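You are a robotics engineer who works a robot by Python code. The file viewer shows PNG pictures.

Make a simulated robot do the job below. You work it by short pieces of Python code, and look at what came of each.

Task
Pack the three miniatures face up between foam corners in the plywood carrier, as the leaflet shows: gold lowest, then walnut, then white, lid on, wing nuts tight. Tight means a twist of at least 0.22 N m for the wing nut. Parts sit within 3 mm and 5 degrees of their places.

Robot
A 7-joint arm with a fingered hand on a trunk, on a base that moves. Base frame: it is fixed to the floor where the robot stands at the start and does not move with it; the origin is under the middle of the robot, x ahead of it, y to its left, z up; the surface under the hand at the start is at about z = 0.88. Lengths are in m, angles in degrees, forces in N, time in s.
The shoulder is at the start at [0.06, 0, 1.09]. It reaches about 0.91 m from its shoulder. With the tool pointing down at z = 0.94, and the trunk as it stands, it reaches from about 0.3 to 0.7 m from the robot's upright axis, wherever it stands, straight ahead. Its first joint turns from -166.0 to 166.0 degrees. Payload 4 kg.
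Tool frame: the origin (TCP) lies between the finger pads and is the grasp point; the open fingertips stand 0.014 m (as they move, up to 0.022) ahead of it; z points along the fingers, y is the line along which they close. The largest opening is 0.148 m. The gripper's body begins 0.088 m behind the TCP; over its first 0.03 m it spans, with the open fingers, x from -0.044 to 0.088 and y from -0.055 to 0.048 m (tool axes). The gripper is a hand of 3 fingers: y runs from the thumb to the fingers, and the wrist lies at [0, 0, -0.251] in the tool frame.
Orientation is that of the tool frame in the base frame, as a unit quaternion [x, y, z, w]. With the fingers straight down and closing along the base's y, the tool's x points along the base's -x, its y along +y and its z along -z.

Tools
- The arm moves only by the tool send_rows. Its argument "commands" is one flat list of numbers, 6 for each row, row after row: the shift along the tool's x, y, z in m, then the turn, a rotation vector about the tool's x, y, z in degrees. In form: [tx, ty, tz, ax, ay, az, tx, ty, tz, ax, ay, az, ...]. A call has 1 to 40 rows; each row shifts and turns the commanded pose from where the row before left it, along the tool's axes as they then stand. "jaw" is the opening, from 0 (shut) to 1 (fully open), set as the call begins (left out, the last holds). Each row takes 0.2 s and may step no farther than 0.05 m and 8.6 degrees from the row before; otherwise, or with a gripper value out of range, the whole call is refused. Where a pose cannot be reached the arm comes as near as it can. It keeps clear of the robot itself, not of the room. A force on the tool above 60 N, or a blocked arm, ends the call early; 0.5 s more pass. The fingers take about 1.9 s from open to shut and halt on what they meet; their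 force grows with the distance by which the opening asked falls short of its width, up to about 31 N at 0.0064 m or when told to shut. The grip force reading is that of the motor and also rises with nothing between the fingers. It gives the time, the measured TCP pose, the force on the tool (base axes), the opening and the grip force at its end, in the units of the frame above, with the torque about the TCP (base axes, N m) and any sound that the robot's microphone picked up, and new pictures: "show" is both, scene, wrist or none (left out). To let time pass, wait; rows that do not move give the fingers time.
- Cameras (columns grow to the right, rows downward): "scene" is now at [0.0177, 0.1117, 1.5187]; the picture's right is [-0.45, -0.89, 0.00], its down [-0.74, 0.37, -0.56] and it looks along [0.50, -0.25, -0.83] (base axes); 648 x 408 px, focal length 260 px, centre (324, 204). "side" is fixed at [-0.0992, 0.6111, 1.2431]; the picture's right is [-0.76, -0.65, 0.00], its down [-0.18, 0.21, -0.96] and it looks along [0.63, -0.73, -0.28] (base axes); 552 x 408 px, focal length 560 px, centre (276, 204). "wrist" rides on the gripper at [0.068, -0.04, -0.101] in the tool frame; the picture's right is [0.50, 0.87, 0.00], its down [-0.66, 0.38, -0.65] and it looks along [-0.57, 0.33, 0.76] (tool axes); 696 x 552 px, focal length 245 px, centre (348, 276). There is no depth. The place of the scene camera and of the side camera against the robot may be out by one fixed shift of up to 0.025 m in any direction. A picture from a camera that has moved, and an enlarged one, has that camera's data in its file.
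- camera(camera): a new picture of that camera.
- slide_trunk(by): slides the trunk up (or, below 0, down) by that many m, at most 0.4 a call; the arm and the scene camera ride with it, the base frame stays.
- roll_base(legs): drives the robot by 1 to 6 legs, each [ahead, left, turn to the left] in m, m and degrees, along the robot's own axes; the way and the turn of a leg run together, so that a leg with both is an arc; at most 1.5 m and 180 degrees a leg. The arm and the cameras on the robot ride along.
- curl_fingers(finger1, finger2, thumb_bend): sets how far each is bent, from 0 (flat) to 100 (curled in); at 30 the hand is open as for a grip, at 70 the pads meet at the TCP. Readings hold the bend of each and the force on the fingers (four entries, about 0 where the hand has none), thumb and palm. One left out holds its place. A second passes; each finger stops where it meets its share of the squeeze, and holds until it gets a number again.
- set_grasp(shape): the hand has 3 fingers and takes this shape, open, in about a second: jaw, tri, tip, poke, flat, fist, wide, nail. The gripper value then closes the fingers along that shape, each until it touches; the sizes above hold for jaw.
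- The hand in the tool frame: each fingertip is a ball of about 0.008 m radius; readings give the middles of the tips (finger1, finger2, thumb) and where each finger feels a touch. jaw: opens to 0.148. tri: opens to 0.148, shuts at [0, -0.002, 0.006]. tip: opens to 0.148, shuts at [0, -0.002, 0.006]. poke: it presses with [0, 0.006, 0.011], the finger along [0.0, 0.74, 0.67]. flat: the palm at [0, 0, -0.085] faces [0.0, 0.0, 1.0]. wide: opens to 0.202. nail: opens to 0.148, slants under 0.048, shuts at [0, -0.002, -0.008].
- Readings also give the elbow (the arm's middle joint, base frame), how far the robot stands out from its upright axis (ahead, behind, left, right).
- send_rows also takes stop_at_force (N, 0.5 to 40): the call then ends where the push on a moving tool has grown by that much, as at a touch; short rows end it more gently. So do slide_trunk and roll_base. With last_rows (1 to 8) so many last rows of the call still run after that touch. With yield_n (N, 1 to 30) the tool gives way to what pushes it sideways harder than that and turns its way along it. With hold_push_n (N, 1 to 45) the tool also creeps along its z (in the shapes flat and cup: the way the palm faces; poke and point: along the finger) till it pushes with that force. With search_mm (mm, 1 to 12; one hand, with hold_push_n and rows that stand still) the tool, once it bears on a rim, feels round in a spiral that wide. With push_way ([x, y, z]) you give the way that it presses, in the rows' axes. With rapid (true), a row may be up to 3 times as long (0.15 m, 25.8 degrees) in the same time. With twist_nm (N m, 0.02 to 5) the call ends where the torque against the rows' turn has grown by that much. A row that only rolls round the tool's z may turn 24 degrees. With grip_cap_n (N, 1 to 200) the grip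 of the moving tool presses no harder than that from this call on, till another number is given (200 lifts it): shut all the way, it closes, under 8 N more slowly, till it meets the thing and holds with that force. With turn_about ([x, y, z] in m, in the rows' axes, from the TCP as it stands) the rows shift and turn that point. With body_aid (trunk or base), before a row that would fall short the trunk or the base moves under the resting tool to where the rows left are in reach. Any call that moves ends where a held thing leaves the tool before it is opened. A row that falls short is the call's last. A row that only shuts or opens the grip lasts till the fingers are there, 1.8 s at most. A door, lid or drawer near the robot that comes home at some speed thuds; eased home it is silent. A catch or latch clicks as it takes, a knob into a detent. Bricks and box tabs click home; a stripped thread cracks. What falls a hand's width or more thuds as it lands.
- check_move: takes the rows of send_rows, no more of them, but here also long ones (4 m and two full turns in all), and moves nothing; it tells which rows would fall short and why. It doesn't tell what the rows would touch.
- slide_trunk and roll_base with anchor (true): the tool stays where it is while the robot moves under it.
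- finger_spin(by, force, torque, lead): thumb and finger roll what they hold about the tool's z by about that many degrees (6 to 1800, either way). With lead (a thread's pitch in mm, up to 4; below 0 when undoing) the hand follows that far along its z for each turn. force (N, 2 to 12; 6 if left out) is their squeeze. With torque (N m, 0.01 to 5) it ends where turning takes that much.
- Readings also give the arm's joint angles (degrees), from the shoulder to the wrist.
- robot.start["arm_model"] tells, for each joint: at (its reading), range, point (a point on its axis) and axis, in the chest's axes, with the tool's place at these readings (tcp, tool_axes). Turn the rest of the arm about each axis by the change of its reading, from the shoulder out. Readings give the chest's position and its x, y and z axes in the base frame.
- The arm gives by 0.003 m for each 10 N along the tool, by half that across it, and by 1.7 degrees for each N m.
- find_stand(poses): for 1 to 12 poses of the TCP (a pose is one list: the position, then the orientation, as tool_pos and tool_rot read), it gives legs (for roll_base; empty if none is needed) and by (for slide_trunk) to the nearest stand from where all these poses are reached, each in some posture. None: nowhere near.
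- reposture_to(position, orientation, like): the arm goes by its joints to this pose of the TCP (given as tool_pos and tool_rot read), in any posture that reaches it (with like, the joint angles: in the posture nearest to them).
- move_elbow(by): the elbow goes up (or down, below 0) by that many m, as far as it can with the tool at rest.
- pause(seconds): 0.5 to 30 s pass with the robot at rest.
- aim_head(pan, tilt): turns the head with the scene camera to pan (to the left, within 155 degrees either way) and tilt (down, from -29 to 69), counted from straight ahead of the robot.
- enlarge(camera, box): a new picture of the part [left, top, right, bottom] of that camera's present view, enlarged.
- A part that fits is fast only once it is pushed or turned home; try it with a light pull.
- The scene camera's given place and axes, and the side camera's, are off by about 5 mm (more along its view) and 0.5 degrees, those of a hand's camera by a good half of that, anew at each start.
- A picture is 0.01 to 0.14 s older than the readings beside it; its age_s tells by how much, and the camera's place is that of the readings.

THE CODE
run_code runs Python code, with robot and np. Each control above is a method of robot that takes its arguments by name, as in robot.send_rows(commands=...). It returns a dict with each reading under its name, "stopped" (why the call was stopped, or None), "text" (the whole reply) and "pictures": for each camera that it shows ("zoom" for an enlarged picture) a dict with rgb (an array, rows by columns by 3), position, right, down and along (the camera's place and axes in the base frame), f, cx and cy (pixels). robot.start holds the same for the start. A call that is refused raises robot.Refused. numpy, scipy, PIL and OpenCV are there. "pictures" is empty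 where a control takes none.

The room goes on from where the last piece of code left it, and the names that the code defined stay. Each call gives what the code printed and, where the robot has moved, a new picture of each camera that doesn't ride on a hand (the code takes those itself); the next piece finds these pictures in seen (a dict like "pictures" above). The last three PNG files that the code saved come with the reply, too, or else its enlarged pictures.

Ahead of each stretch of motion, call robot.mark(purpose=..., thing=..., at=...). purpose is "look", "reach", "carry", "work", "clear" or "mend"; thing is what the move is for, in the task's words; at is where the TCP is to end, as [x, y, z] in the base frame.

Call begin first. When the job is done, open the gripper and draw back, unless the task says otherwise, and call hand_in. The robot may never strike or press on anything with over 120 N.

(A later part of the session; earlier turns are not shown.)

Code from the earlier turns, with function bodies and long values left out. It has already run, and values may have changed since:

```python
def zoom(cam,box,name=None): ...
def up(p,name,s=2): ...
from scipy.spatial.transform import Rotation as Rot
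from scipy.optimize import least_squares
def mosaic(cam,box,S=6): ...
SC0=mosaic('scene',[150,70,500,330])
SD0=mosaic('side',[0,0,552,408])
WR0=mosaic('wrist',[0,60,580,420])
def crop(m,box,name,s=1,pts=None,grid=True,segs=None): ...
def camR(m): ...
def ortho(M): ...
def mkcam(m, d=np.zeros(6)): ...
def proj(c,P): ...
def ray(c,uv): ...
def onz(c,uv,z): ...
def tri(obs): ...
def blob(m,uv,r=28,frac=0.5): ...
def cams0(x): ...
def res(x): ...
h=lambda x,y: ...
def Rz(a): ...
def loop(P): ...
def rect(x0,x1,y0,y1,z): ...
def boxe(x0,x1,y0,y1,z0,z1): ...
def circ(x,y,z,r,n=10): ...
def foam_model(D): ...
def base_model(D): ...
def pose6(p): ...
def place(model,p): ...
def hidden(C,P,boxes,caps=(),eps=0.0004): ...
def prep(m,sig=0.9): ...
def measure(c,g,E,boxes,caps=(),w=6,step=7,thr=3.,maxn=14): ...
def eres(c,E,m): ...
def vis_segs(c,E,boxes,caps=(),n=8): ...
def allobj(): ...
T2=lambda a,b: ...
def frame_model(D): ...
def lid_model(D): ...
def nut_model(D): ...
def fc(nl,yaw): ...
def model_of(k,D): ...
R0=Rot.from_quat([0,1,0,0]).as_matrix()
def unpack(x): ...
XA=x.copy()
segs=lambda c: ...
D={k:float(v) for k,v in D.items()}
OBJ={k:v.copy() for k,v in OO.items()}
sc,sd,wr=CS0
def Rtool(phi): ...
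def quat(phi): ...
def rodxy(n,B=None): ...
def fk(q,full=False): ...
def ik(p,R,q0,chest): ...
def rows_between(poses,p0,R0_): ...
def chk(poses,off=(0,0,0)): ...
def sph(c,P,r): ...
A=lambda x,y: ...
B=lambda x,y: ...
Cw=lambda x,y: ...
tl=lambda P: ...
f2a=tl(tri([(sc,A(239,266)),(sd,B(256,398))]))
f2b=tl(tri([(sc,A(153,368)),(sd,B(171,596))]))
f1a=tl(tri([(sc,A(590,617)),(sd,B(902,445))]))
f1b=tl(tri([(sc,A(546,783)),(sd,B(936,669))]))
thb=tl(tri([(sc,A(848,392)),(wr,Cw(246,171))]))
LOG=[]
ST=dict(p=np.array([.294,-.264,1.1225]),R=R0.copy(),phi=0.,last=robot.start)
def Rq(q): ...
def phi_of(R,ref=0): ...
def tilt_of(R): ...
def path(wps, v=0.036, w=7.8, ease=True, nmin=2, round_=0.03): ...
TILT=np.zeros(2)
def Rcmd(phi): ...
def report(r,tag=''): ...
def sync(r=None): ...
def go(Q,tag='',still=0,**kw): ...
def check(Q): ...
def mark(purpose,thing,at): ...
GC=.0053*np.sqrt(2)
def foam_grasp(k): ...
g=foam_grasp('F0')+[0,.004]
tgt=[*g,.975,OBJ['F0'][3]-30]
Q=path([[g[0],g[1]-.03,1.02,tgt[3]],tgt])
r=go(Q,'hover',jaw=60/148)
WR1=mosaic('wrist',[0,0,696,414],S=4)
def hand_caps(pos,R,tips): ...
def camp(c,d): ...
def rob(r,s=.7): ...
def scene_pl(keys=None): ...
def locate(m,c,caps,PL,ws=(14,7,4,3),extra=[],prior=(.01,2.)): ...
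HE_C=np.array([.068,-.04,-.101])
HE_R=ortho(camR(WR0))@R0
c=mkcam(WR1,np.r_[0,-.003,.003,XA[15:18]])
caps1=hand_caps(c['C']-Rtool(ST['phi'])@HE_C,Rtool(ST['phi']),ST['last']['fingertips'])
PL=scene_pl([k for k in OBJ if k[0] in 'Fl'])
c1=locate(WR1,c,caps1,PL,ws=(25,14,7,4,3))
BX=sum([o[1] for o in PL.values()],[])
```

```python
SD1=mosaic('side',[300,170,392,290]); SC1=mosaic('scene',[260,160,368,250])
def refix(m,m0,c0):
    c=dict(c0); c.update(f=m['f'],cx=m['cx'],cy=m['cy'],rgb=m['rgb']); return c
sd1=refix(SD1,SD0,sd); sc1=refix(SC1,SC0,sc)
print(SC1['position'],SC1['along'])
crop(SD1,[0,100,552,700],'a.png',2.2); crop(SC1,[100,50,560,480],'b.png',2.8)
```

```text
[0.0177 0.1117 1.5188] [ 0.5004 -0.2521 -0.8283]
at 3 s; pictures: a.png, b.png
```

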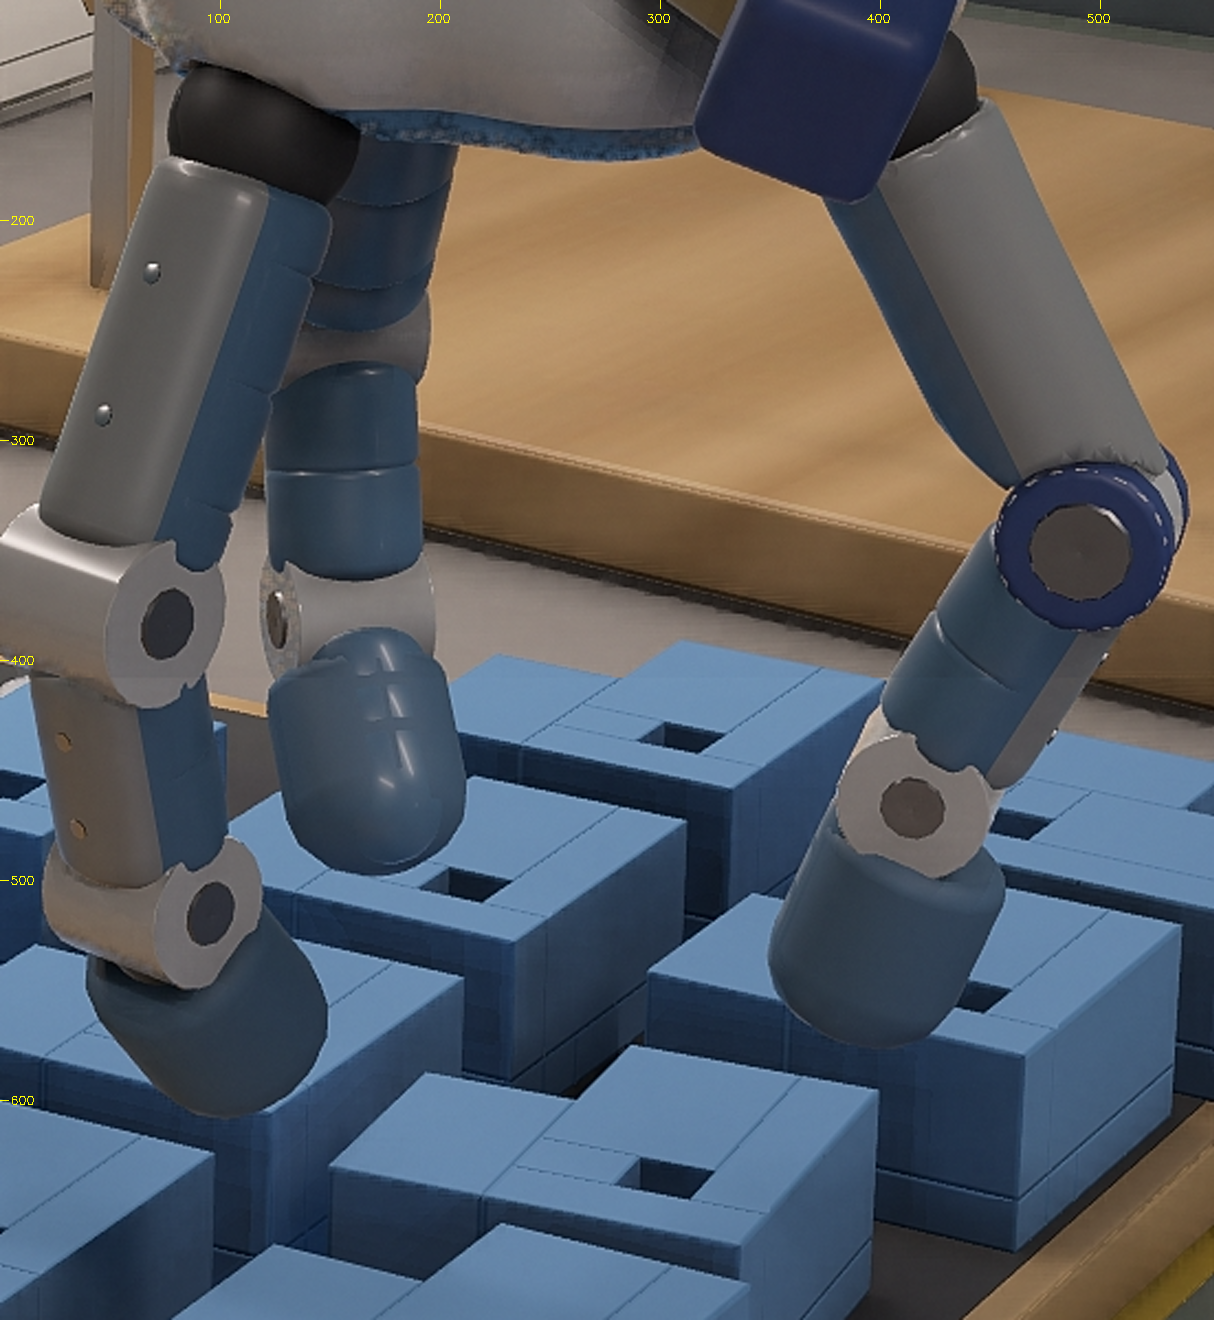

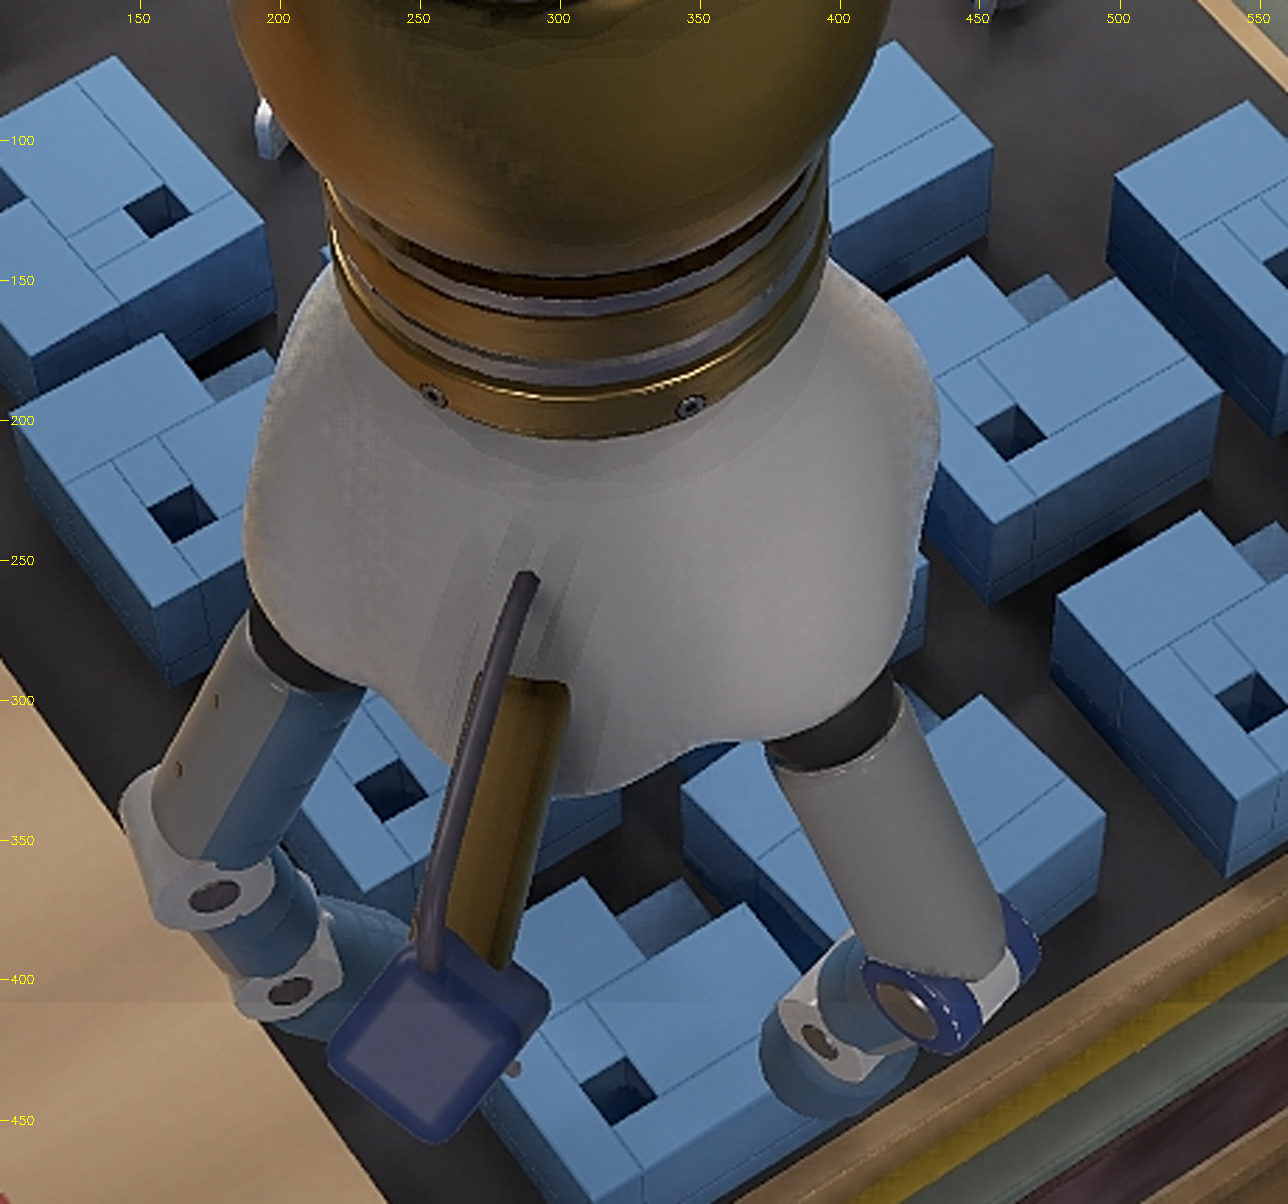

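```python
A=lambda x,y:np.array([100+x/2.8,50+y/2.8]); B=lambda x,y:np.array([x/2.2,100+y/2.2]); Cw=lambda x,y:np.array([600+x/.9,400+y/.9])
Rt1=Rtool(ST['phi']); p1=np.array(ST['last']['tool_pos'])
def t3(obs):
    P=tri(obs); return P,[np.round(proj(c,P)-uv,1) for c,uv in obs]
caps_={'f1 j2':[(sc1,A(214,897)),(sd1,B(167,623)),(c1,Cw(1318,556))],'f1 j3':[(sc1,A(290,992)),(sd1,B(210,913)),(c1,Cw(1077,410))],
'th j3':[(sc1,A(819,1041)),(sd1,B(912,807)),(c1,Cw(355,454))],'th j2':[(sc1,A(903,1010)),(sd1,B(1080,553)),(c1,np.array([368/.6,606/.6]))]}
for k,o in caps_.items():
    P,e=t3(o); q=Rt1.T@(P-p1); u=np.array([.866,.5]) if k[0]=='f' else np.array([0,-1.]); t=np.array([.5,-.866]) if k[0]=='f' else np.array([1.,0])
    print(k,q*1e3,'rho %.1f w %.1f'%(q[:2]@u*1e3,q[:2]@t*1e3),e)
print('cam in tool',Rt1.T@(c1['C']-p1)*1e3)
tips=[p1+Rt1@np.array(t) for t in ST['last']['fingertips']]
crop(SD1,[0,300,552,700],'a.png',2.2,segs=sum([sph(sd1,t,.008) for t in tips],[]))
crop(WR1,[800,700,2000,1500],'b.png',1,segs=sum([sph(c1,t,.008) for t in tips],[]))
```

```text
f1 j2 [ 53.3575  19.6239 -49.322 ] rho 56.0 w 9.7 [array([-0.2, -0.1]), array([0.5, 0.3]), array([0.1, 1.1])]
f1 j3 [ 46.2545  16.3569 -16.147 ] rho 48.2 w 9.0 [array([-0.2, -0.1]), array([0.4, 0.2]), array([0. , 0.3])]
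th j3 [  4.9722 -48.2901 -20.1222] rho 48.3 w 5.0 [array([0. , 0.3]), array([-0.1, -0. ]), array([0.1, 1. ])]
th j2 [  6.316  -64.1675 -50.2744] rho 64.2 w 6.3 [array([0.5, 0.3]), array([-0.4, -0.9]), array([ 2.9, -1.9])]
cam in tool [  63.7866  -38.6359 -103.1517]
at 3 s; pictures: a.png, b.png
```

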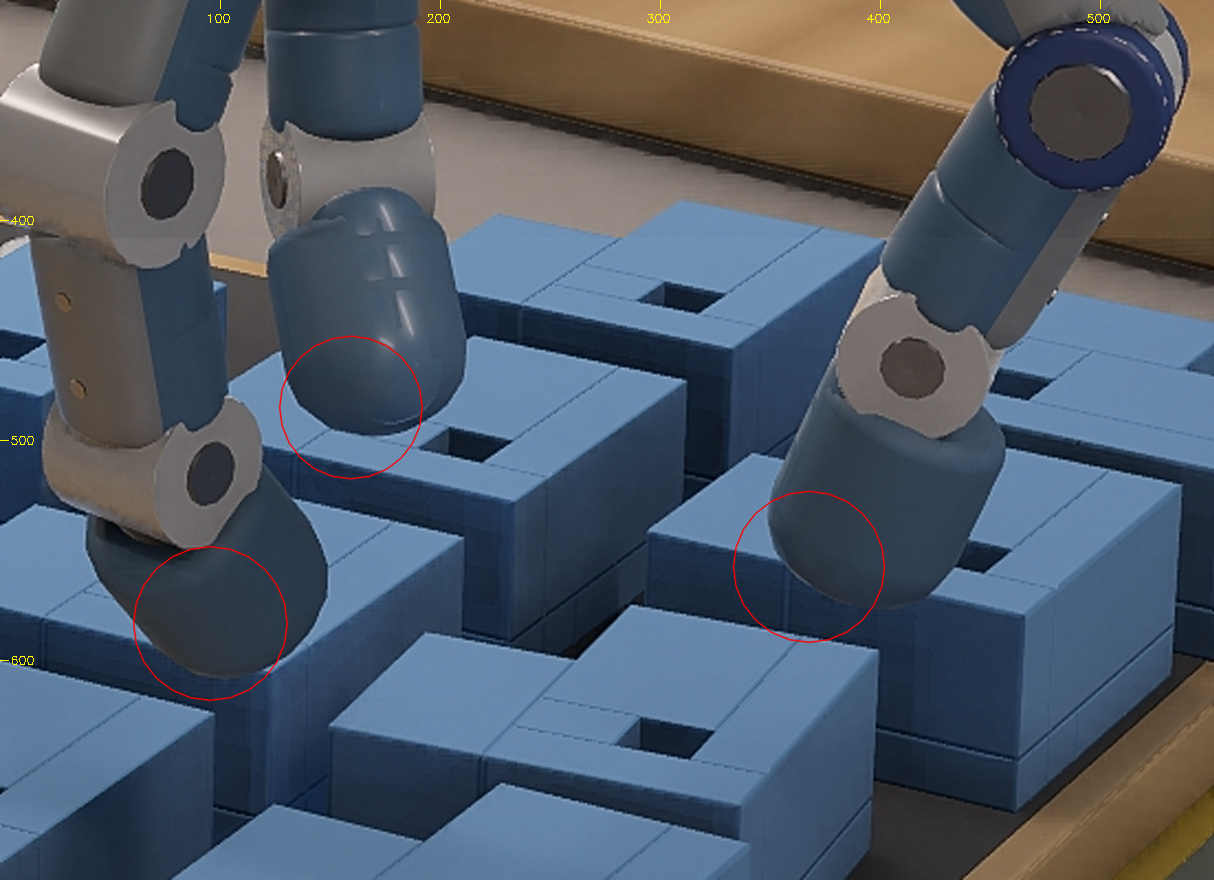

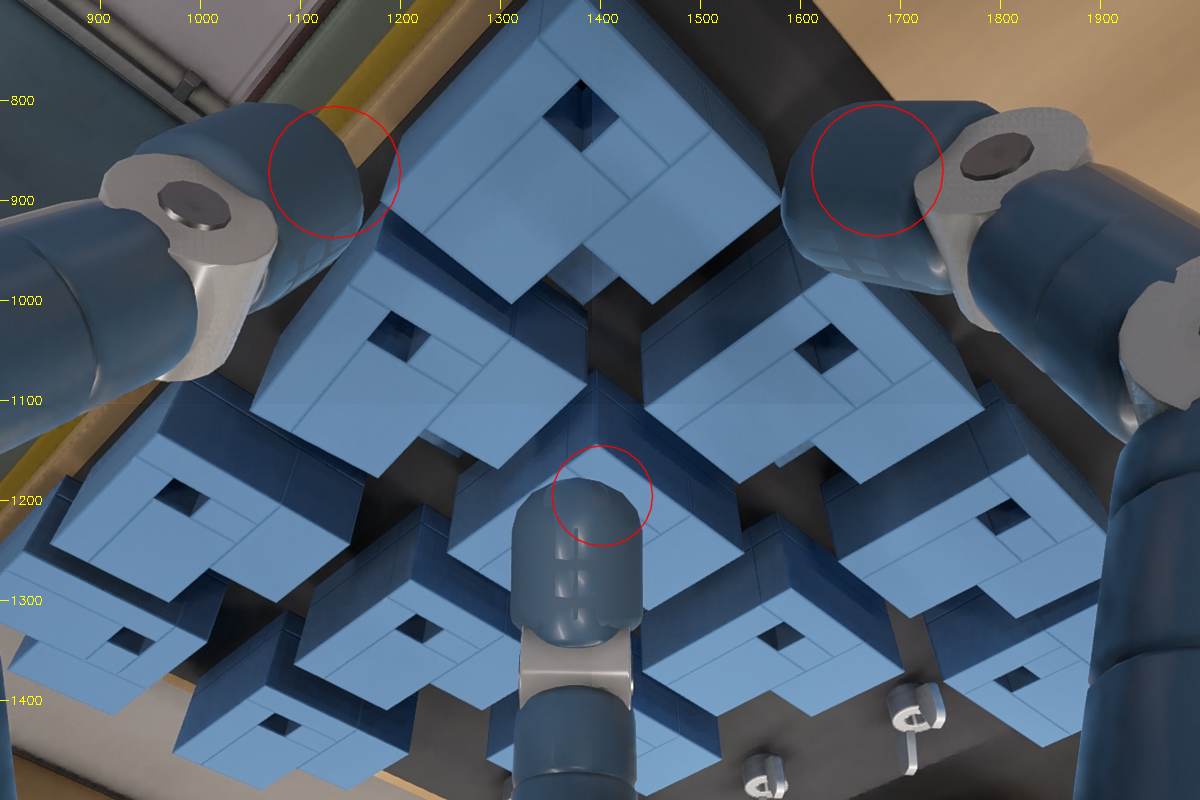

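```python
SH=np.array([.0008,.0043,-.0045])
for k in OBJ: OBJ[k][:3]+=SH
for c in (sc,sd,wr,c1): c['C']=c['C']+SH
HE_C=np.array([.0676,-.0362,-.0987]); HE_R0=HE_R.copy(); HE_R=Rot.from_rotvec(np.radians([-.176,-.005,.23])).as_matrix()@HE_R0
def tool_from_cam(c):
    Rt=c['R'].T@HE_R; return c['C']-Rt@HE_C,Rt
def cam_from_tool(m,p,Rt): return dict(R=HE_R@Rt.T,C=p+Rt@HE_C,f=m['f'],cx=m['cx'],cy=m['cy'],rgb=m['rgb'])
p,Rt=tool_from_cam(c1); print(p,phi_of(Rt),tilt_of(Rt),ST['p'])
CAL=[(wr,robot.start,WR0),(c1,ST['last'],WR1)]
ST['p']=p
def foam_dist(k,xy):
    o=OBJ[k]; q=Rz(o[3]-45)[:2,:2].T@(np.array(xy)-o[:2])
    d=lambda x0,x1,y0,y1:np.hypot(max(x0-q[0],0,q[0]-x1),max(y0-q[1],0,q[1]-y1))
    return min(d(-.014,.036,-.014,.017),d(-.014,.017,-.014,.036))
def finger_clear(g,phi,rho,keys):
    out=[]
    for a in (150,30,-90):
        xy=np.array(g[:2])+rho*np.array([np.cos(np.radians(phi+a)),np.sin(np.radians(phi+a))])
        out.append(min((round(foam_dist(k,xy)*1e3,1),k) for k in keys))
    return out
g=foam_grasp('F0'); ph=OBJ['F0'][3]-30
print(finger_clear(g,ph,.038,['F0']),finger_clear(g,ph,.042,['F1','F4','F5']))
ZF=OBJ['F0'][2]-.001
Q=path([[*g,.955,ph],[*g,.937,ph]],v=.02,round_=.01)
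r=go(Q,'down',jaw=56/148)
r=go(path([[*g,ZF,ph]],v=.005,ease=False),'down2',stop_at_force=4)
def wshot(box=(174,138,522,414),S=4): return mosaic('wrist',list(box),S=S)
m=wshot(); crop(m,[0,0,1392,1104],'a.png',1)
p_=zoom('side',[295,235,387,325]);up(p_,'b.png')
```

```text
[ 0.3218 -0.0015  0.9737] -67.07645043210346 [0.2168 0.1628] [ 0.3214 -0.0014  0.975 ]
[(np.float64(17.4), 'F0'), (np.float64(15.2), 'F0'), (np.float64(17.4), 'F0')] [(np.float64(43.3), 'F4'), (np.float64(5.3), 'F1'), (np.float64(39.2), 'F1')]
down t 4.2 pos [0.3224, -0.001, 0.938] d(mm) [0.2 0.1 1. ] phi -67.00/-67.06 tilt [0.16 0.03] F [-0.2, 0.5, -0.1] T [-0.02, 0.01, 0.0] gap 0.0552 gf 0.1 ff [0.0, 0.0, 0.0, 0.0, 0.0, 0.1]  
down2 t 5.4 pos [0.3234, -0.0009, 0.9204] d(mm) [1.2 0.2 2.5] phi -67.00/-67.06 tilt [0.16 0.03] F [-0.2, -0.5, -0.7] T [0.0, -0.01, -0.01] gap 0.0553 gf 0.0 ff [0.0, 0.0, 0.0, 0.0, 0.1, 0.0]
at 5 s; pictures: scene, side, a.png, b.png
```

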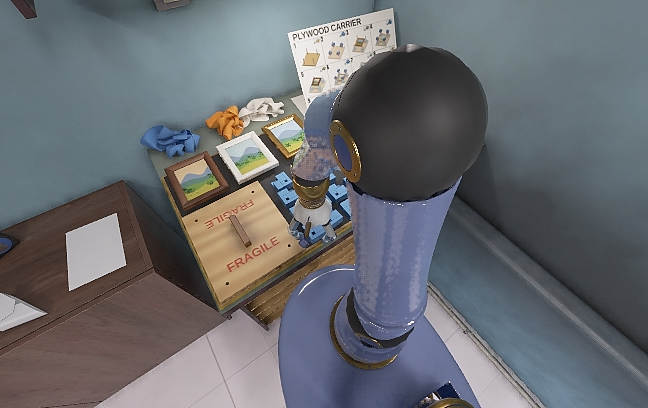

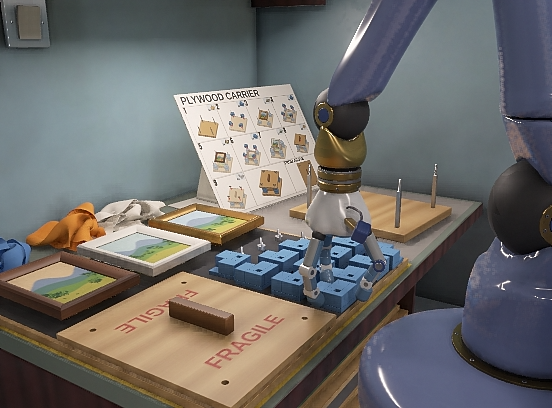

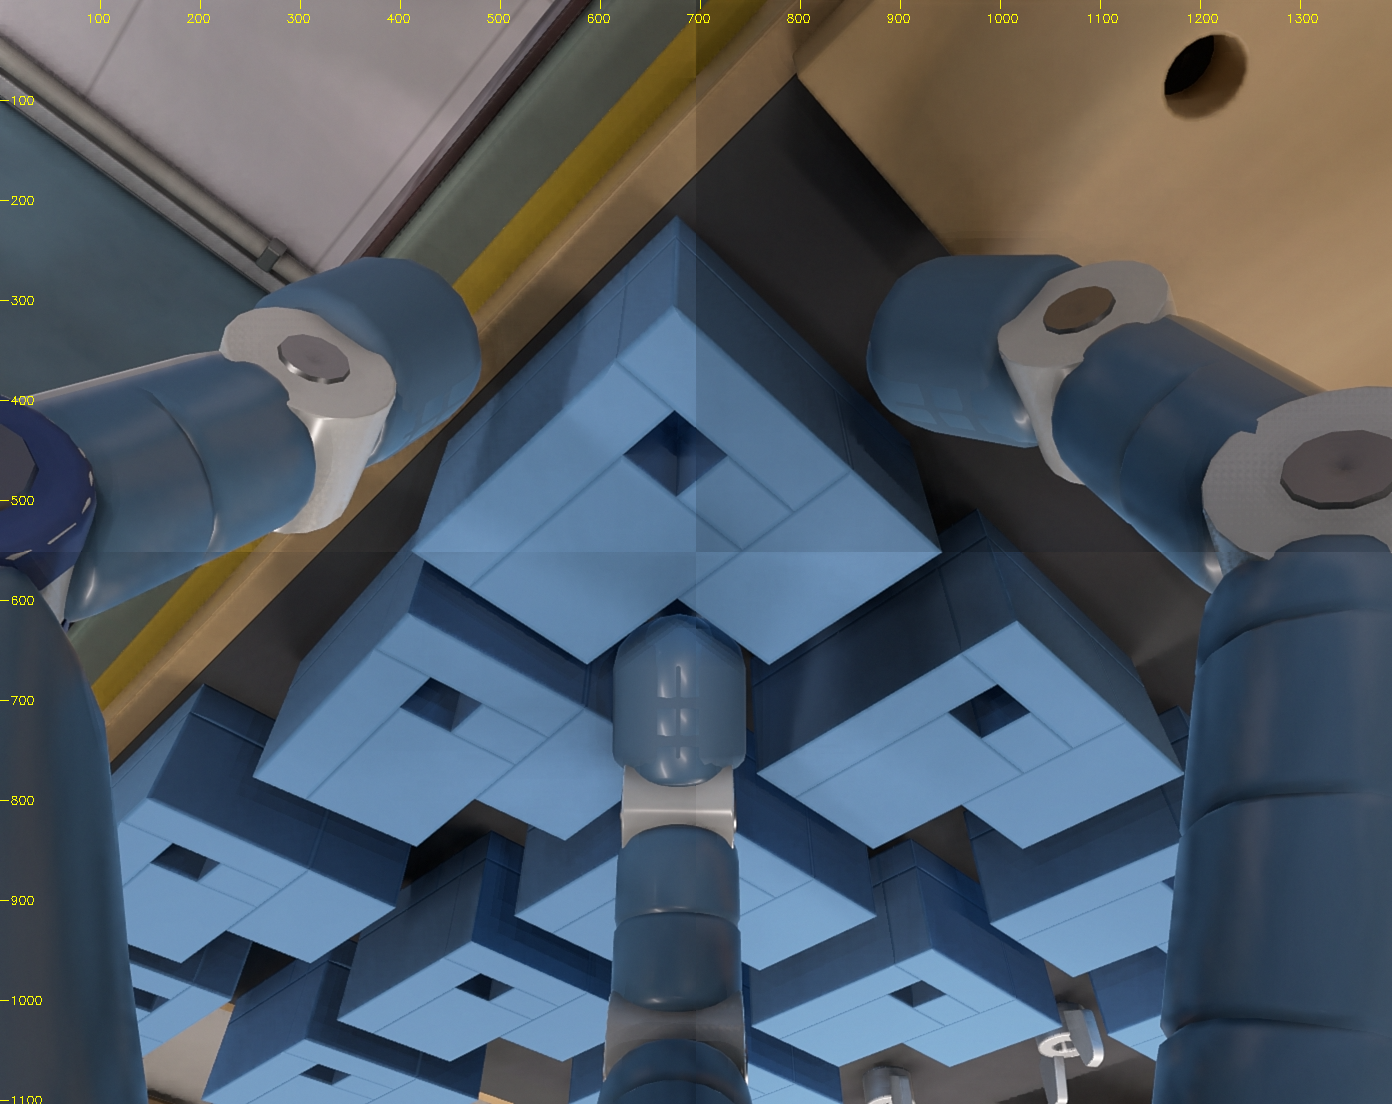

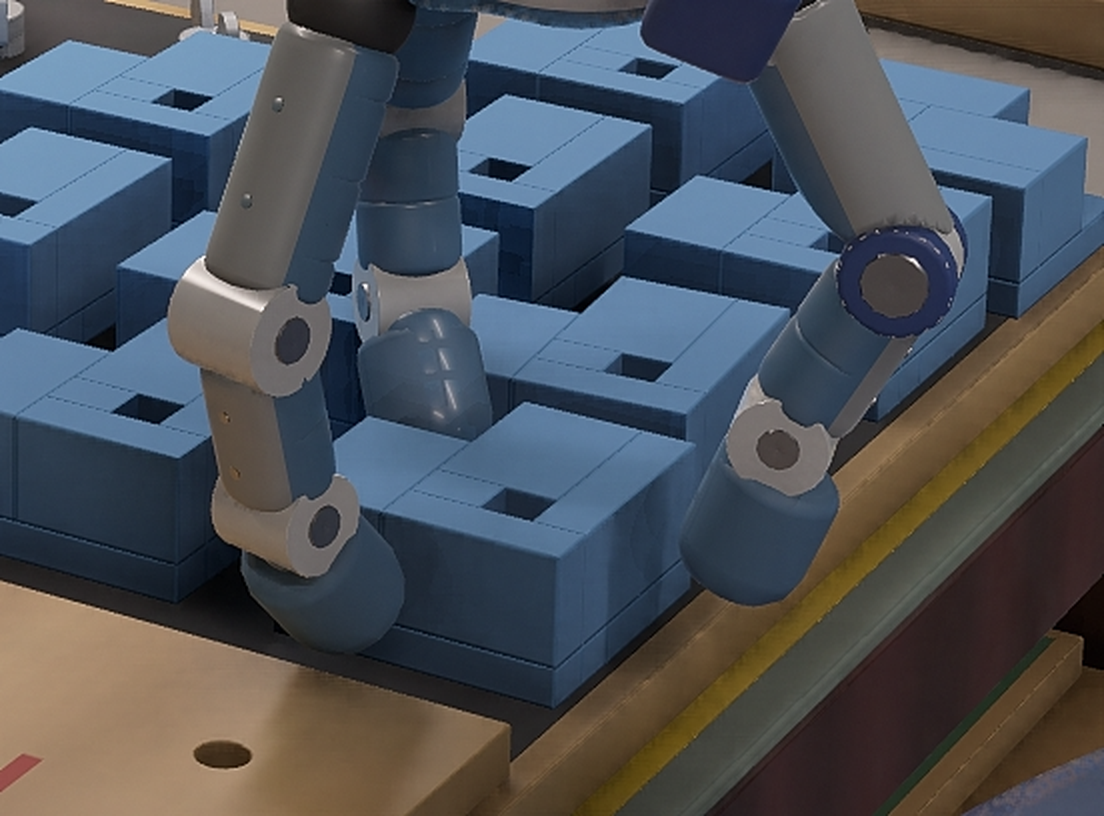

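```python
def fitobj(m,c,caps,k,pose,others,ws=(14,7,4,3),prior=(.004,4.,3.),model=None,quiet=False):
    # 6-dof fit of one part; pose=(R,t)
    g=prep(m); md=model or model_of(k,D); R_,t_=pose; d=np.zeros(6)
    ps=lambda d:(Rot.from_rotvec(np.radians(d[3:])).as_matrix()@R_,t_+d[:3])
    for w in ws:
        E,Bx=place(md,ps(d)); mm=measure(c,g,E,Bx+others,caps,w=w)
        if mm is None: print('no edges',k); return pose
        f=lambda d:np.r_[rob(eres(c,place(md,ps(d))[0],mm),max(.7,w/5)),d[:3]/prior[0],d[3:5]/prior[2],d[5]/prior[1]]
        s=least_squares(f,d,x_scale=[.001]*3+[.3]*3); d=s.x
    r=eres(c,place(md,ps(d))[0],mm); sd_=np.sqrt(np.diag(np.linalg.inv(s.jac.T@s.jac)))
    if not quiet: print(' fit',k,'n',len(r),'inl %.2f'%np.mean(abs(r)<1),'d',np.round(d[:3]*1e3,2),np.round(d[3:],2),'sd',np.round(sd_[:3]*1e3,2),np.round(sd_[3:],2))
    return ps(d)
HELD={}
def look(keys,box=(174,138,522,414),S=4,ws=(20,10,5,3),setp=True,name='a.png',m=None,scale=1):
    m=m or wshot(box,S); p0=ST['p']; Rt=ST['R']
    c=cam_from_tool(m,p0,Rt); caps=hand_caps(p0,Rt,ST['last']['fingertips'])
    PL=scene_pl(keys); extra=[]
    for k,(Rh,th) in list(HELD.items()):
        Rw,tw=fitobj(m,c,caps,k,(Rt@Rh,p0+Rt@th),[],ws=ws); HELD[k]=(Rt.T@Rw,Rt.T@(tw-p0))
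        extra+=place(model_of(k,D),(Rw,tw))[1]
    extra+=sum([o[1] for k,o in scene_pl([k for k in OBJ if k not in keys and k not in HELD]).items()],[])
    c=locate(m,c,caps,PL,ws=ws,extra=extra)
    p,Rm=tool_from_cam(c); caps=hand_caps(p,Rm,ST['last']['fingertips'])
    print(' tool',p,'vs cmd',np.round((p-p0)*1e3,2),'vs read',np.round((p-np.array(ST['last']['tool_pos']))*1e3,1),'phi %.2f/%.2f'%(phi_of(Rm,ST['phi']),ST['phi']),'tilt',np.round(tilt_of(Rm),2))
    for k,(Rh,th) in HELD.items(): PL[k]=place(model_of(k,D),(Rm@Rh,p+Rm@th))
    BX=sum([o[1] for o in PL.values()],[])
    if name: crop(m,[0,0,9999,9999],name,scale,segs=sum([vis_segs(c,o[0],BX,caps) for o in PL.values()],[]),grid=False)
    CAL.append((dict(c,rgb=None),{k:v for k,v in ST['last'].items() if k!='pictures'},{k:v for k,v in m.items() if k not in('rgb','g')},p0.copy(),ST['R'].copy()))
    if setp: ST['p']=p
    ST['Rm']=Rm; ST['pm']=p; ST['m']=m; ST['c']=c; ST['caps']=caps
    return p,Rm
def others(k): return sum([o[1] for o in scene_pl([j for j in OBJ if j!=k and j not in HELD]).values()],[])
look(['F2','F4','F5','F6','F8','F9','lid'],m=m,name=None)
for k in ('F0','F1'): fitobj(m,ST['c'],ST['caps'],k,pose6(OBJ[k]),others(k),ws=(7,4,3))
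here=lambda:np.r_[ST['p'],ST['phi']]
r=go([here()],'close',jaw=0,grip_cap_n=10); print(r['fingertips'],r['bend'])
R_,t_=pose6(OBJ['F0']); HELD['F0']=(ST['Rm'].T@R_,ST['Rm'].T@(t_-ST['pm']))
look(['F2','F4','F5','F6','F8','F9','lid'])
print(HELD['F0'][1]*1e3)
```

```text
locate n 549 inl 0.98 med 0.21 d [ 0.02 -0.48  1.52] [-0.28 -0.22 -0.06] sd [0.05 0.08 0.08] [0.023 0.023 0.012]
 tool [ 0.3221 -0.0009  0.919 ] vs cmd [-0.08  0.2   1.15] vs read [-1.3 -0.  -1.4] phi -66.97/-67.06 tilt [0.33 0.1 ]
 fit F0 n 150 inl 0.92 d [-0.01  0.02 -0.  ] [-0.17 -0.15  0.01] sd [0.05 0.05 0.09] [0.1  0.1  0.09]
 fit F1 n 122 inl 1.00 d [ 0.61 -1.27  0.1 ] [-0.03 -0.06 -1.67] sd [0.15 0.25 0.25] [0.15 0.1  0.08]
close t 7.1 pos [0.3232, -0.0011, 0.9205] d(mm) [ 1.1 -0.2  1.5] phi -67.00/-67.06 tilt [0.16 0.03] F [0.3, -0.2, -0.8] T [0.0, 0.02, 0.0] gap 0.0359 gf 9.7 ff [8.8, 8.7, 0.0, 0.0, 8.5, 0.0]  
[[0.0214, 0.0125, 0.0052], [-0.0214, 0.0126, 0.0063], [-0.0002, -0.0247, 0.0063]] [61.0, 61.0, 60.0]
 fit F0 n 87 inl 0.95 d [ 0.49 -0.08  0.87] [ 0.54 -0.4  -1.01] sd [0.09 0.07 0.16] [0.15 0.15 0.15]
 locate n 479 inl 0.96 med 0.20 d [-0.03 -0.85  0.45] [-0.26 -0.22 -0.11] sd [0.06 0.08 0.09] [0.025 0.025 0.014]
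 tool [ 0.322  -0.0011  0.9191] vs cmd [-0.09 -0.18  0.08] vs read [-1.2 -0.  -1.4] phi -67.01/-67.06 tilt [0.35 0.07]
[ 6.0209 -3.323  -0.6907]
at 7 s; pictures: scene, side, a.png
```

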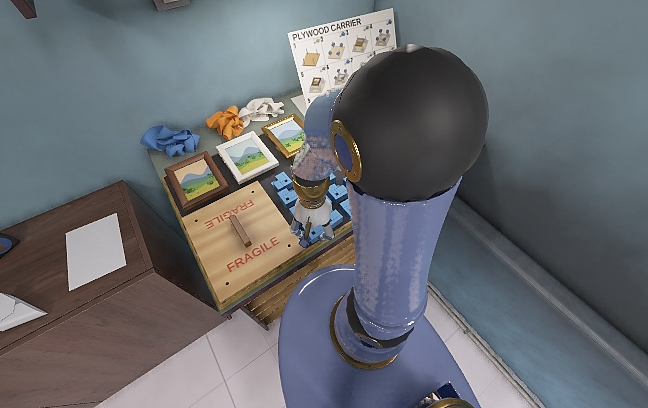

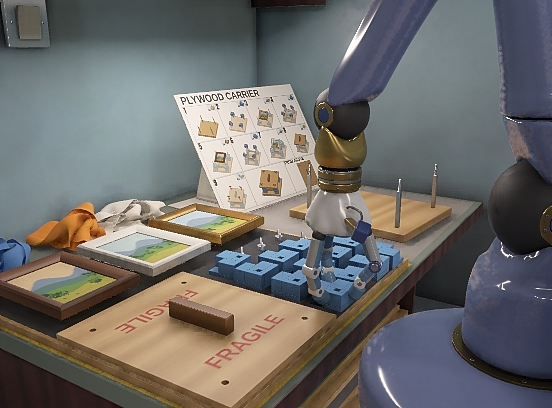

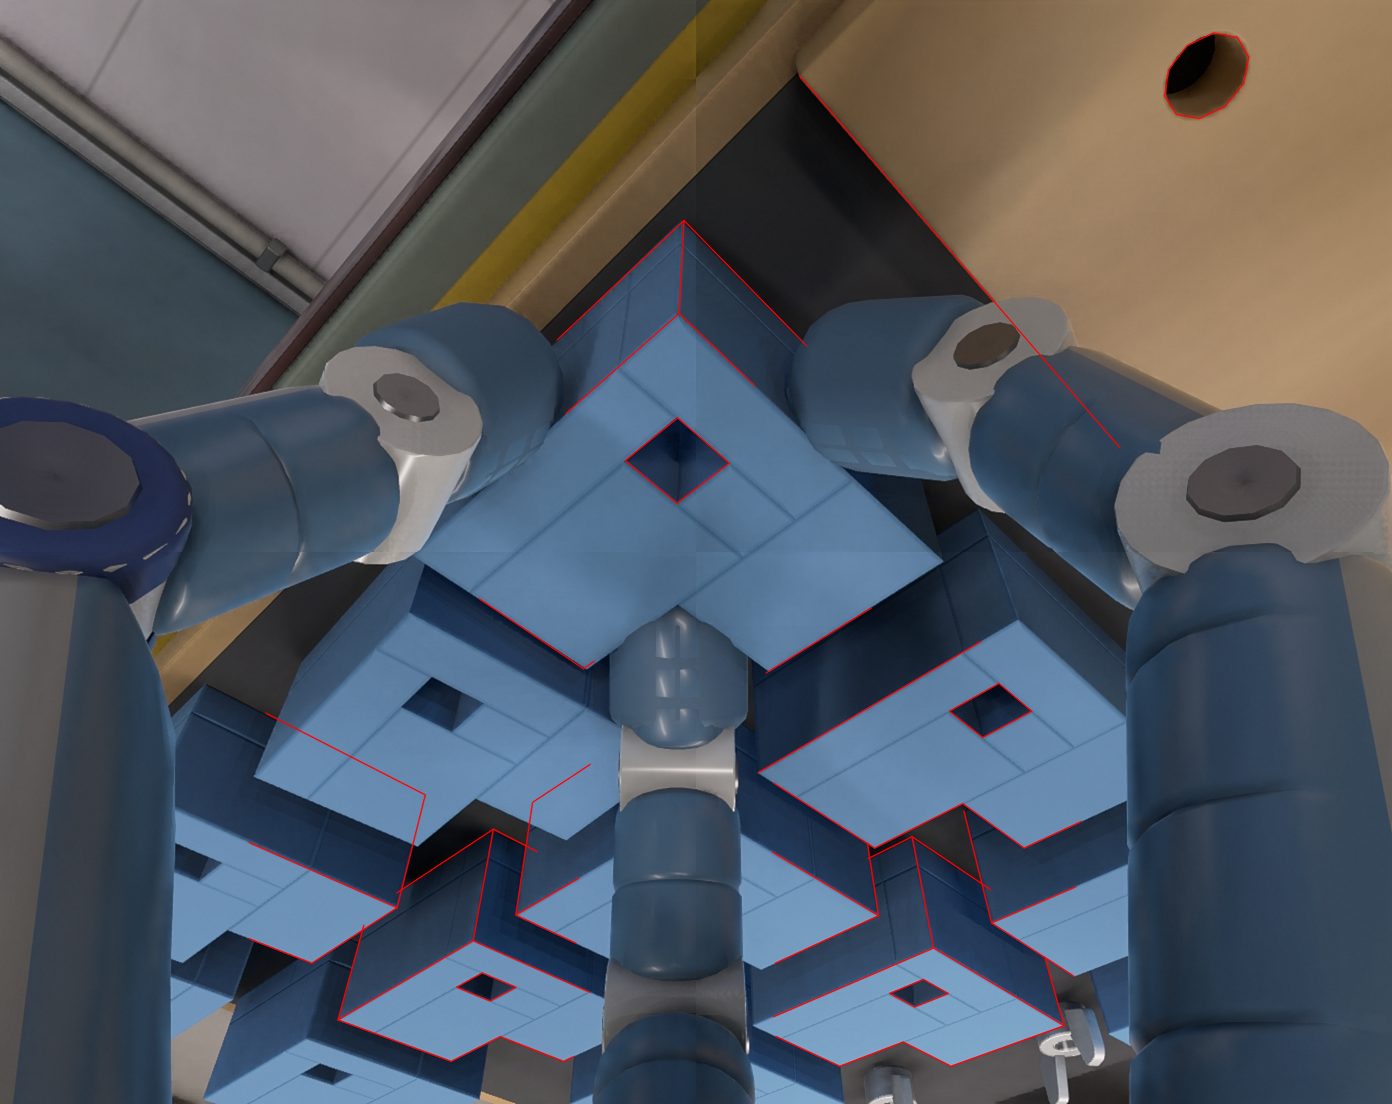

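```python
def setobj(k,pose):
    R_,t_=pose; OBJ[k]=np.r_[t_,OBJ[k][3]+((np.degrees(np.arctan2(R_[1,0],R_[0,0]))-OBJ[k][3]+180)%360-180)]
z=OBJ['F1'][2]; setobj('F1',fitobj(ST['m'],ST['c'],ST['caps'],'F1',pose6(OBJ['F1']),others('F1'),ws=(10,5,3),prior=(.004,4,.1))); print(OBJ['F1']); OBJ['F1'][2]=z
mark('carry','foam corner',[*rodxy('nl'),.928])
p=ST['p']; r=go(path([[p[0],p[1],.965,ST['phi']],[.36,-.03,1.045,-72.8]]),'lift')
before=np.array(r['tool_pos']); b0=r['robot x, y, heading']
r=robot.roll_base(legs=[[.04,-.235,0]]); print(r['text'])
ST['p']=ST['p']+np.array(r['tool_pos'])-before; dh=r['robot x, y, heading'][2]-b0[2]; ST['phi']+=dh; ST['R']=Rcmd(ST['phi']); report(r,'roll')
```

```text
fit F1 n 104 inl 1.00 d [ 0.59 -1.28  0.18] [ 0.02 -0.02 -1.7 ] sd [0.14 0.21 0.2 ] [0.09 0.08 0.11]
[  0.3314  -0.0537   0.9191 -32.9415]
lift t 8.7 pos [0.3607, -0.0287, 1.0451] d(mm) [0.7 1.3 0.1] phi -72.75/-72.80 tilt [ 0.18 -0.14] F [-0.3, 0.1, -0.7] T [0.01, -0.02, 0.0] gap 0.0355 gf 9.8 ff [8.1, 9.6, 0.1, 0.0, 8.2, 0.1]  
time_s: 10.6
tool_pos: [0.4008, -0.2674, 1.0448]
tool_rot: [0.593, 0.805, 0.001, 0.001]
ft_force: [0.4, 1.5, -0.1]
wrist_torque: [0.02, -0.03, 0.02]
finger_gap: 0.0357
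gripper_force: 9.9
shape: jaw
bend: [61.0, 60.0, 60.0]
finger forces: [8.1, 10.6, 0.0, 0.1, 8.6, 0.0]
fingertips: [[0.0213, 0.0131, 0.0044], [-0.0224, 0.0125, 0.0059], [-0.0002, -0.0247, 0.0063]]
touch: [[0.0162, 0.011, 0.0045], [-0.0201, 0.0109, 0.0062], [-0.0018, -0.0202, 0.0062]]
joint angles: [-39.2, -7.4, -41.7, 126.0, -5.6, 59.7, -16.7]
elbow: [0.1025, -0.2687, 1.4255]
trunk travel left (down, up): [-0.525, 0.065]
robot x, y, heading: [0.0402, -0.238, 0.3]
stands out: [0.415, 0.318, 0.318, 0.319]
chest position: [0.0394, -0.2387, 1.0898]
chest axes: [[1.0, -0.0005, 0.0001], [0.0005, 1.0, -0.001], [-0.0001, 0.001, 1.0]]
head pan, tilt: [-26.7, 55.9]
roll t 10.6 pos [0.4008, -0.2674, 1.0448] d(mm) [0.7 1.3 0.1] phi -72.75/-72.40 tilt [ 0.02 -0.16] F [0.4, 1.5, -0.1] T [0.02, -0.03, 0.02] gap 0.0357 gf 9.9 ff [8.1, 10.6, 0.0, 0.1, 8.6, 0.0]
at 11 s; pictures: scene, side
```

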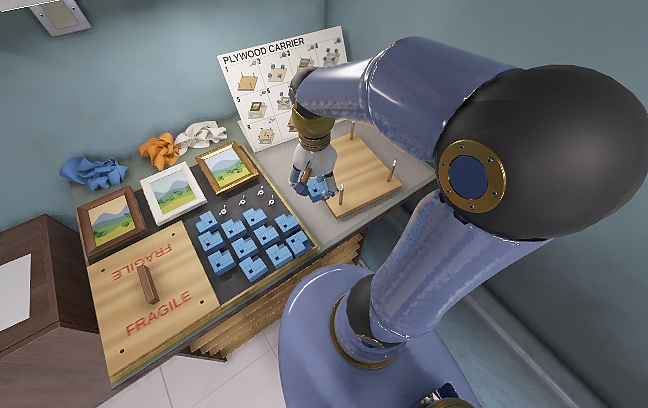

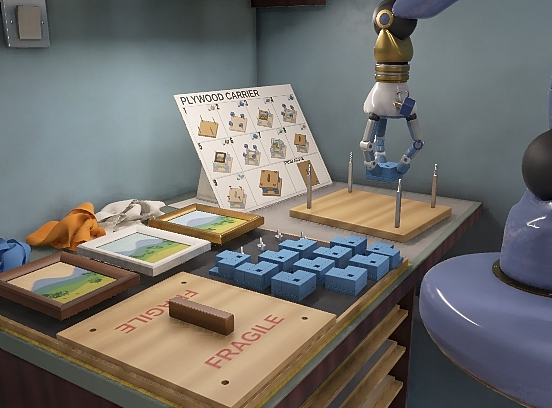

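```python
ST['phi']=-72.8; ST['R']=Rcmd(ST['phi'])
FK=lambda:[k for k in OBJ if k[0]=='F' and k not in HELD]
p,Rm=look(['base','gold']+FK(),box=(0,0,696,414),S=4,ws=(30,15,7,4,3),scale=.6)
fitobj(ST['m'],ST['c'],ST['caps'],'base',pose6(OBJ['base']),place(model_of('F0',D),(Rm@HELD['F0'][0],p+Rm@HELD['F0'][1]))[1],ws=(5,3))
def heldw(k,p=None,Rm=None):
    p=ST['pm'] if p is None else p; Rm=ST['Rm'] if Rm is None else Rm
    Rw=Rm@HELD[k][0]; tw=p+Rm@HELD[k][1]
    return tw,np.degrees(np.arctan2(Rw[1,0],Rw[0,0])),np.degrees(np.cross([0,0,1],Rw[:,2])[:2]),Rw
print(heldw('F0')[:3],HELD['F0'][1])
```

```text
fit F0 n 84 inl 0.95 d [ 0.44 -0.33 -0.22] [-0.2   0.42  0.13] sd [0.07 0.07 0.13] [0.14 0.14 0.13]
 locate n 1025 inl 0.96 med 0.22 d [-0.18  0.17 -0.35] [-0.08 -0.19 -0.14] sd [0.09 0.07 0.08] [0.021 0.015 0.014]
 tool [ 0.4001 -0.2681  1.0442] vs cmd [ 0.02  0.58 -0.47] vs read [-0.7 -0.7 -0.6] phi -72.78/-72.80 tilt [ 0.23 -0.11]
 fit base n 61 inl 0.97 d [ 0.27 -0.34 -0.21] [ 0.01 -0.13  0.08] sd [0.61 0.56 0.67] [0.17 0.2  0.28]
(array([ 0.3956, -0.2637,  1.0447]), np.float64(-43.75151126619244), array([ 0.1856, -0.1942])) [ 0.0056 -0.003  -0.0005]
at 11 s; pictures: a.png
```

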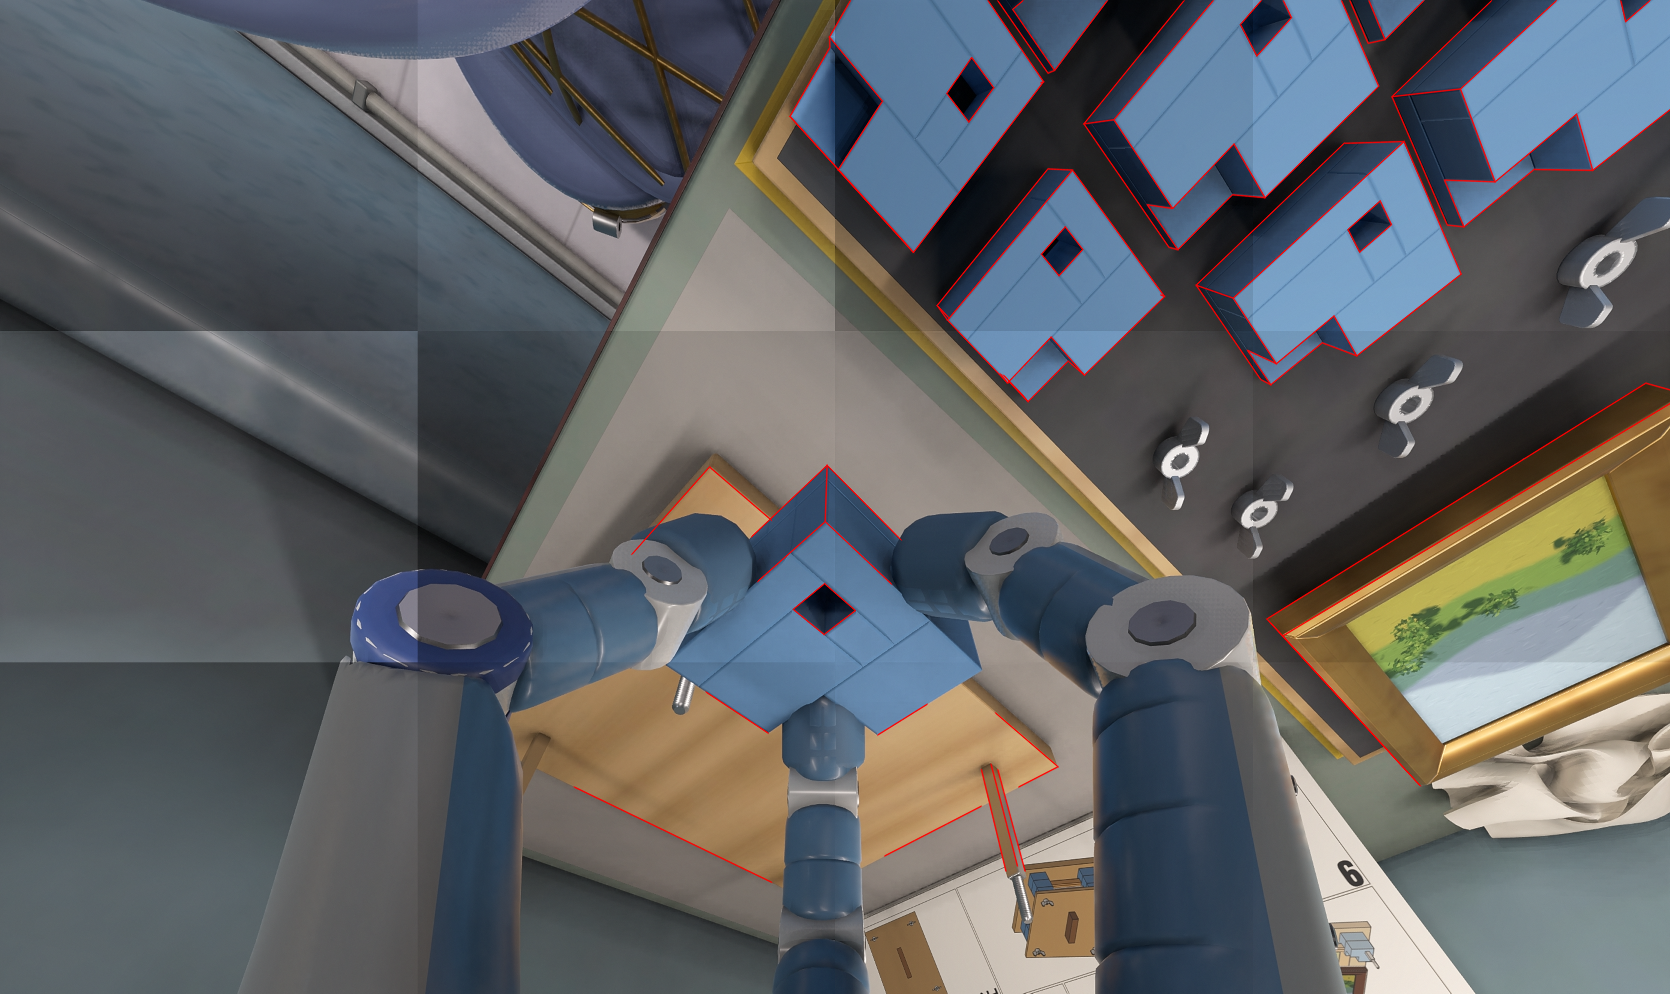

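```python
ZB=OBJ['base'][2]
def zat(c,uv,xy):
    d=ray(c,uv); t=(np.array(xy)-c['C'][:2])@d[:2]/(d[:2]@d[:2]); return (c['C']+t*d)[2]
for n,tp,shd in (('nl',(1199,193),(1195,267)),('fl',(660,107),(657,173)),('fr',(909,34),(906,95)),('nr',(1418,104),(1412,171))):
    print(n,[round((zat(sd,np.array(q)+[1200,880],rodxy(n))-ZB)*1e3,1) for q in (tp,shd)])
RODPSI={'nl':-45,'fl':-135,'fr':135,'nr':45}
def tool_for(k,xy,ztop,psi,at=0.0):
    # tool pose that puts held part's axis point (at depth 'at' under its origin) over xy, its yaw at psi
    tw,yaw,tl_,Rw=heldw(k); dpsi=psi-yaw
    Rm=Rz(dpsi)@ST['Rm']; off=Rm@(HELD[k][1]+HELD[k][0]@np.array([0,0,-at]))
    dpsi=(dpsi+180)%360-180
    return np.r_[np.array(xy)-off[:2],ztop-(Rm@HELD[k][1])[2],ST['phi']+dpsi]
psi=OBJ['base'][3]+RODPSI['nl']
T=tool_for('F0',rodxy('nl'),ZB+.099+.026+.005,psi,.02); print(T)
r=go(path([[T[0],T[1]+.01,1.04,T[3]],T],v=.03,round_=.01),'over nl',still=1)
look(['base','gold']+FK(),box=(0,0,696,414),S=4,ws=(20,10,5,3),scale=.6)
def hole_err(k,n,at=.026):
    tw,yaw,tl_,Rw=heldw(k); e=(tw+Rw@[0,0,-at])[:2]-rodxy(n); 
    print(' hole err mm',np.round(e*1e3,2),'yaw err %.2f'%((yaw-OBJ['base'][3]-RODPSI[n]+180)%360-180),'tilt',np.round(tl_,2),'top over base %.1f'%((tw[2]-ZB)*1e3)); return e
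hole_err('F0','nl')
def sidechk(k,name='b.png',P=None,sz=(92,68)):
    tw,yaw,tl_,Rw=heldw(k); P=tw-[0,0,.02] if P is None else P
    uv=(proj(sd,P)-[sd['cx'],sd['cy']])*560.5/sd['f']+[276,204]
    l=np.clip(uv[0]-46,0,552-92);t=np.clip(uv[1]-34,0,408-68)
    m=zoom('side',[l,t,l+92,t+68]); c=refix(m,None,sd)
    PL=scene_pl(['base']+[j for j in OBJ if j[0]=='F' and j not in HELD]); PL[k]=place(model_of(k,D),(Rw,tw)); BX=sum([o[1] for o in PL.values()],[])
    crop(m,[0,0,552,408],name,2.2,segs=sum([vis_segs(c,o[0],BX,ST['caps']) for o in PL.values()],[]),grid=False)
    return m,c
m,c=sidechk('F0')
tw,yaw,tl_,Rw=heldw('F0'); fitobj(m,c,ST['caps'],'F0',(Rw,tw),[],ws=(5,3),prior=(.001,1,1));
```

```text
nl [np.float64(101.5), np.float64(76.5)]
fl [np.float64(101.2), np.float64(76.5)]
fr [np.float64(101.2), np.float64(76.0)]
nr [np.float64(101.2), np.float64(76.0)]
[  0.4196  -0.3553   1.0298 -71.816 ]
over nl t 12.2 pos [0.4197, -0.3536, 1.0315] d(mm) [0.1 1.7 1.7] phi -71.61/-71.82 tilt [ 0.12 -0.23] F [0.2, -0.3, 0.1] T [0.02, 0.0, 0.0] gap 0.0361 gf 10.3 ff [8.6, 10.2, 0.0, 0.0, 8.0, 0.0]  
 fit F0 n 85 inl 0.98 d [-0.06  0.1   0.18] [ 0.43 -0.03  0.93] sd [0.07 0.07 0.13] [0.13 0.15 0.13]
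 locate n 318 inl 0.92 med 0.31 d [-0.11  1.26  1.58] [-0.01 -0.17 -0.14] sd [0.15 0.11 0.13] [0.034 0.018 0.026]
 tool [ 0.4197 -0.3537  1.0314] vs cmd [0.13 1.55 1.56] vs read [ 0.  -0.1 -0.1] phi -71.82/-71.82 tilt [ 0.17 -0.14]
 hole err mm [0.13 1.84] yaw err 0.91 tilt [ 0.56 -0.26] top over base 131.7
 fit F0 n 67 inl 0.81 d [-0.06 -0.19  0.46] [ 0.78 -0.39  0.21] sd [0.47 0.83 0.24] [0.27 0.36 0.36]
at 12 s; pictures: scene, side, a.png, b.png
```

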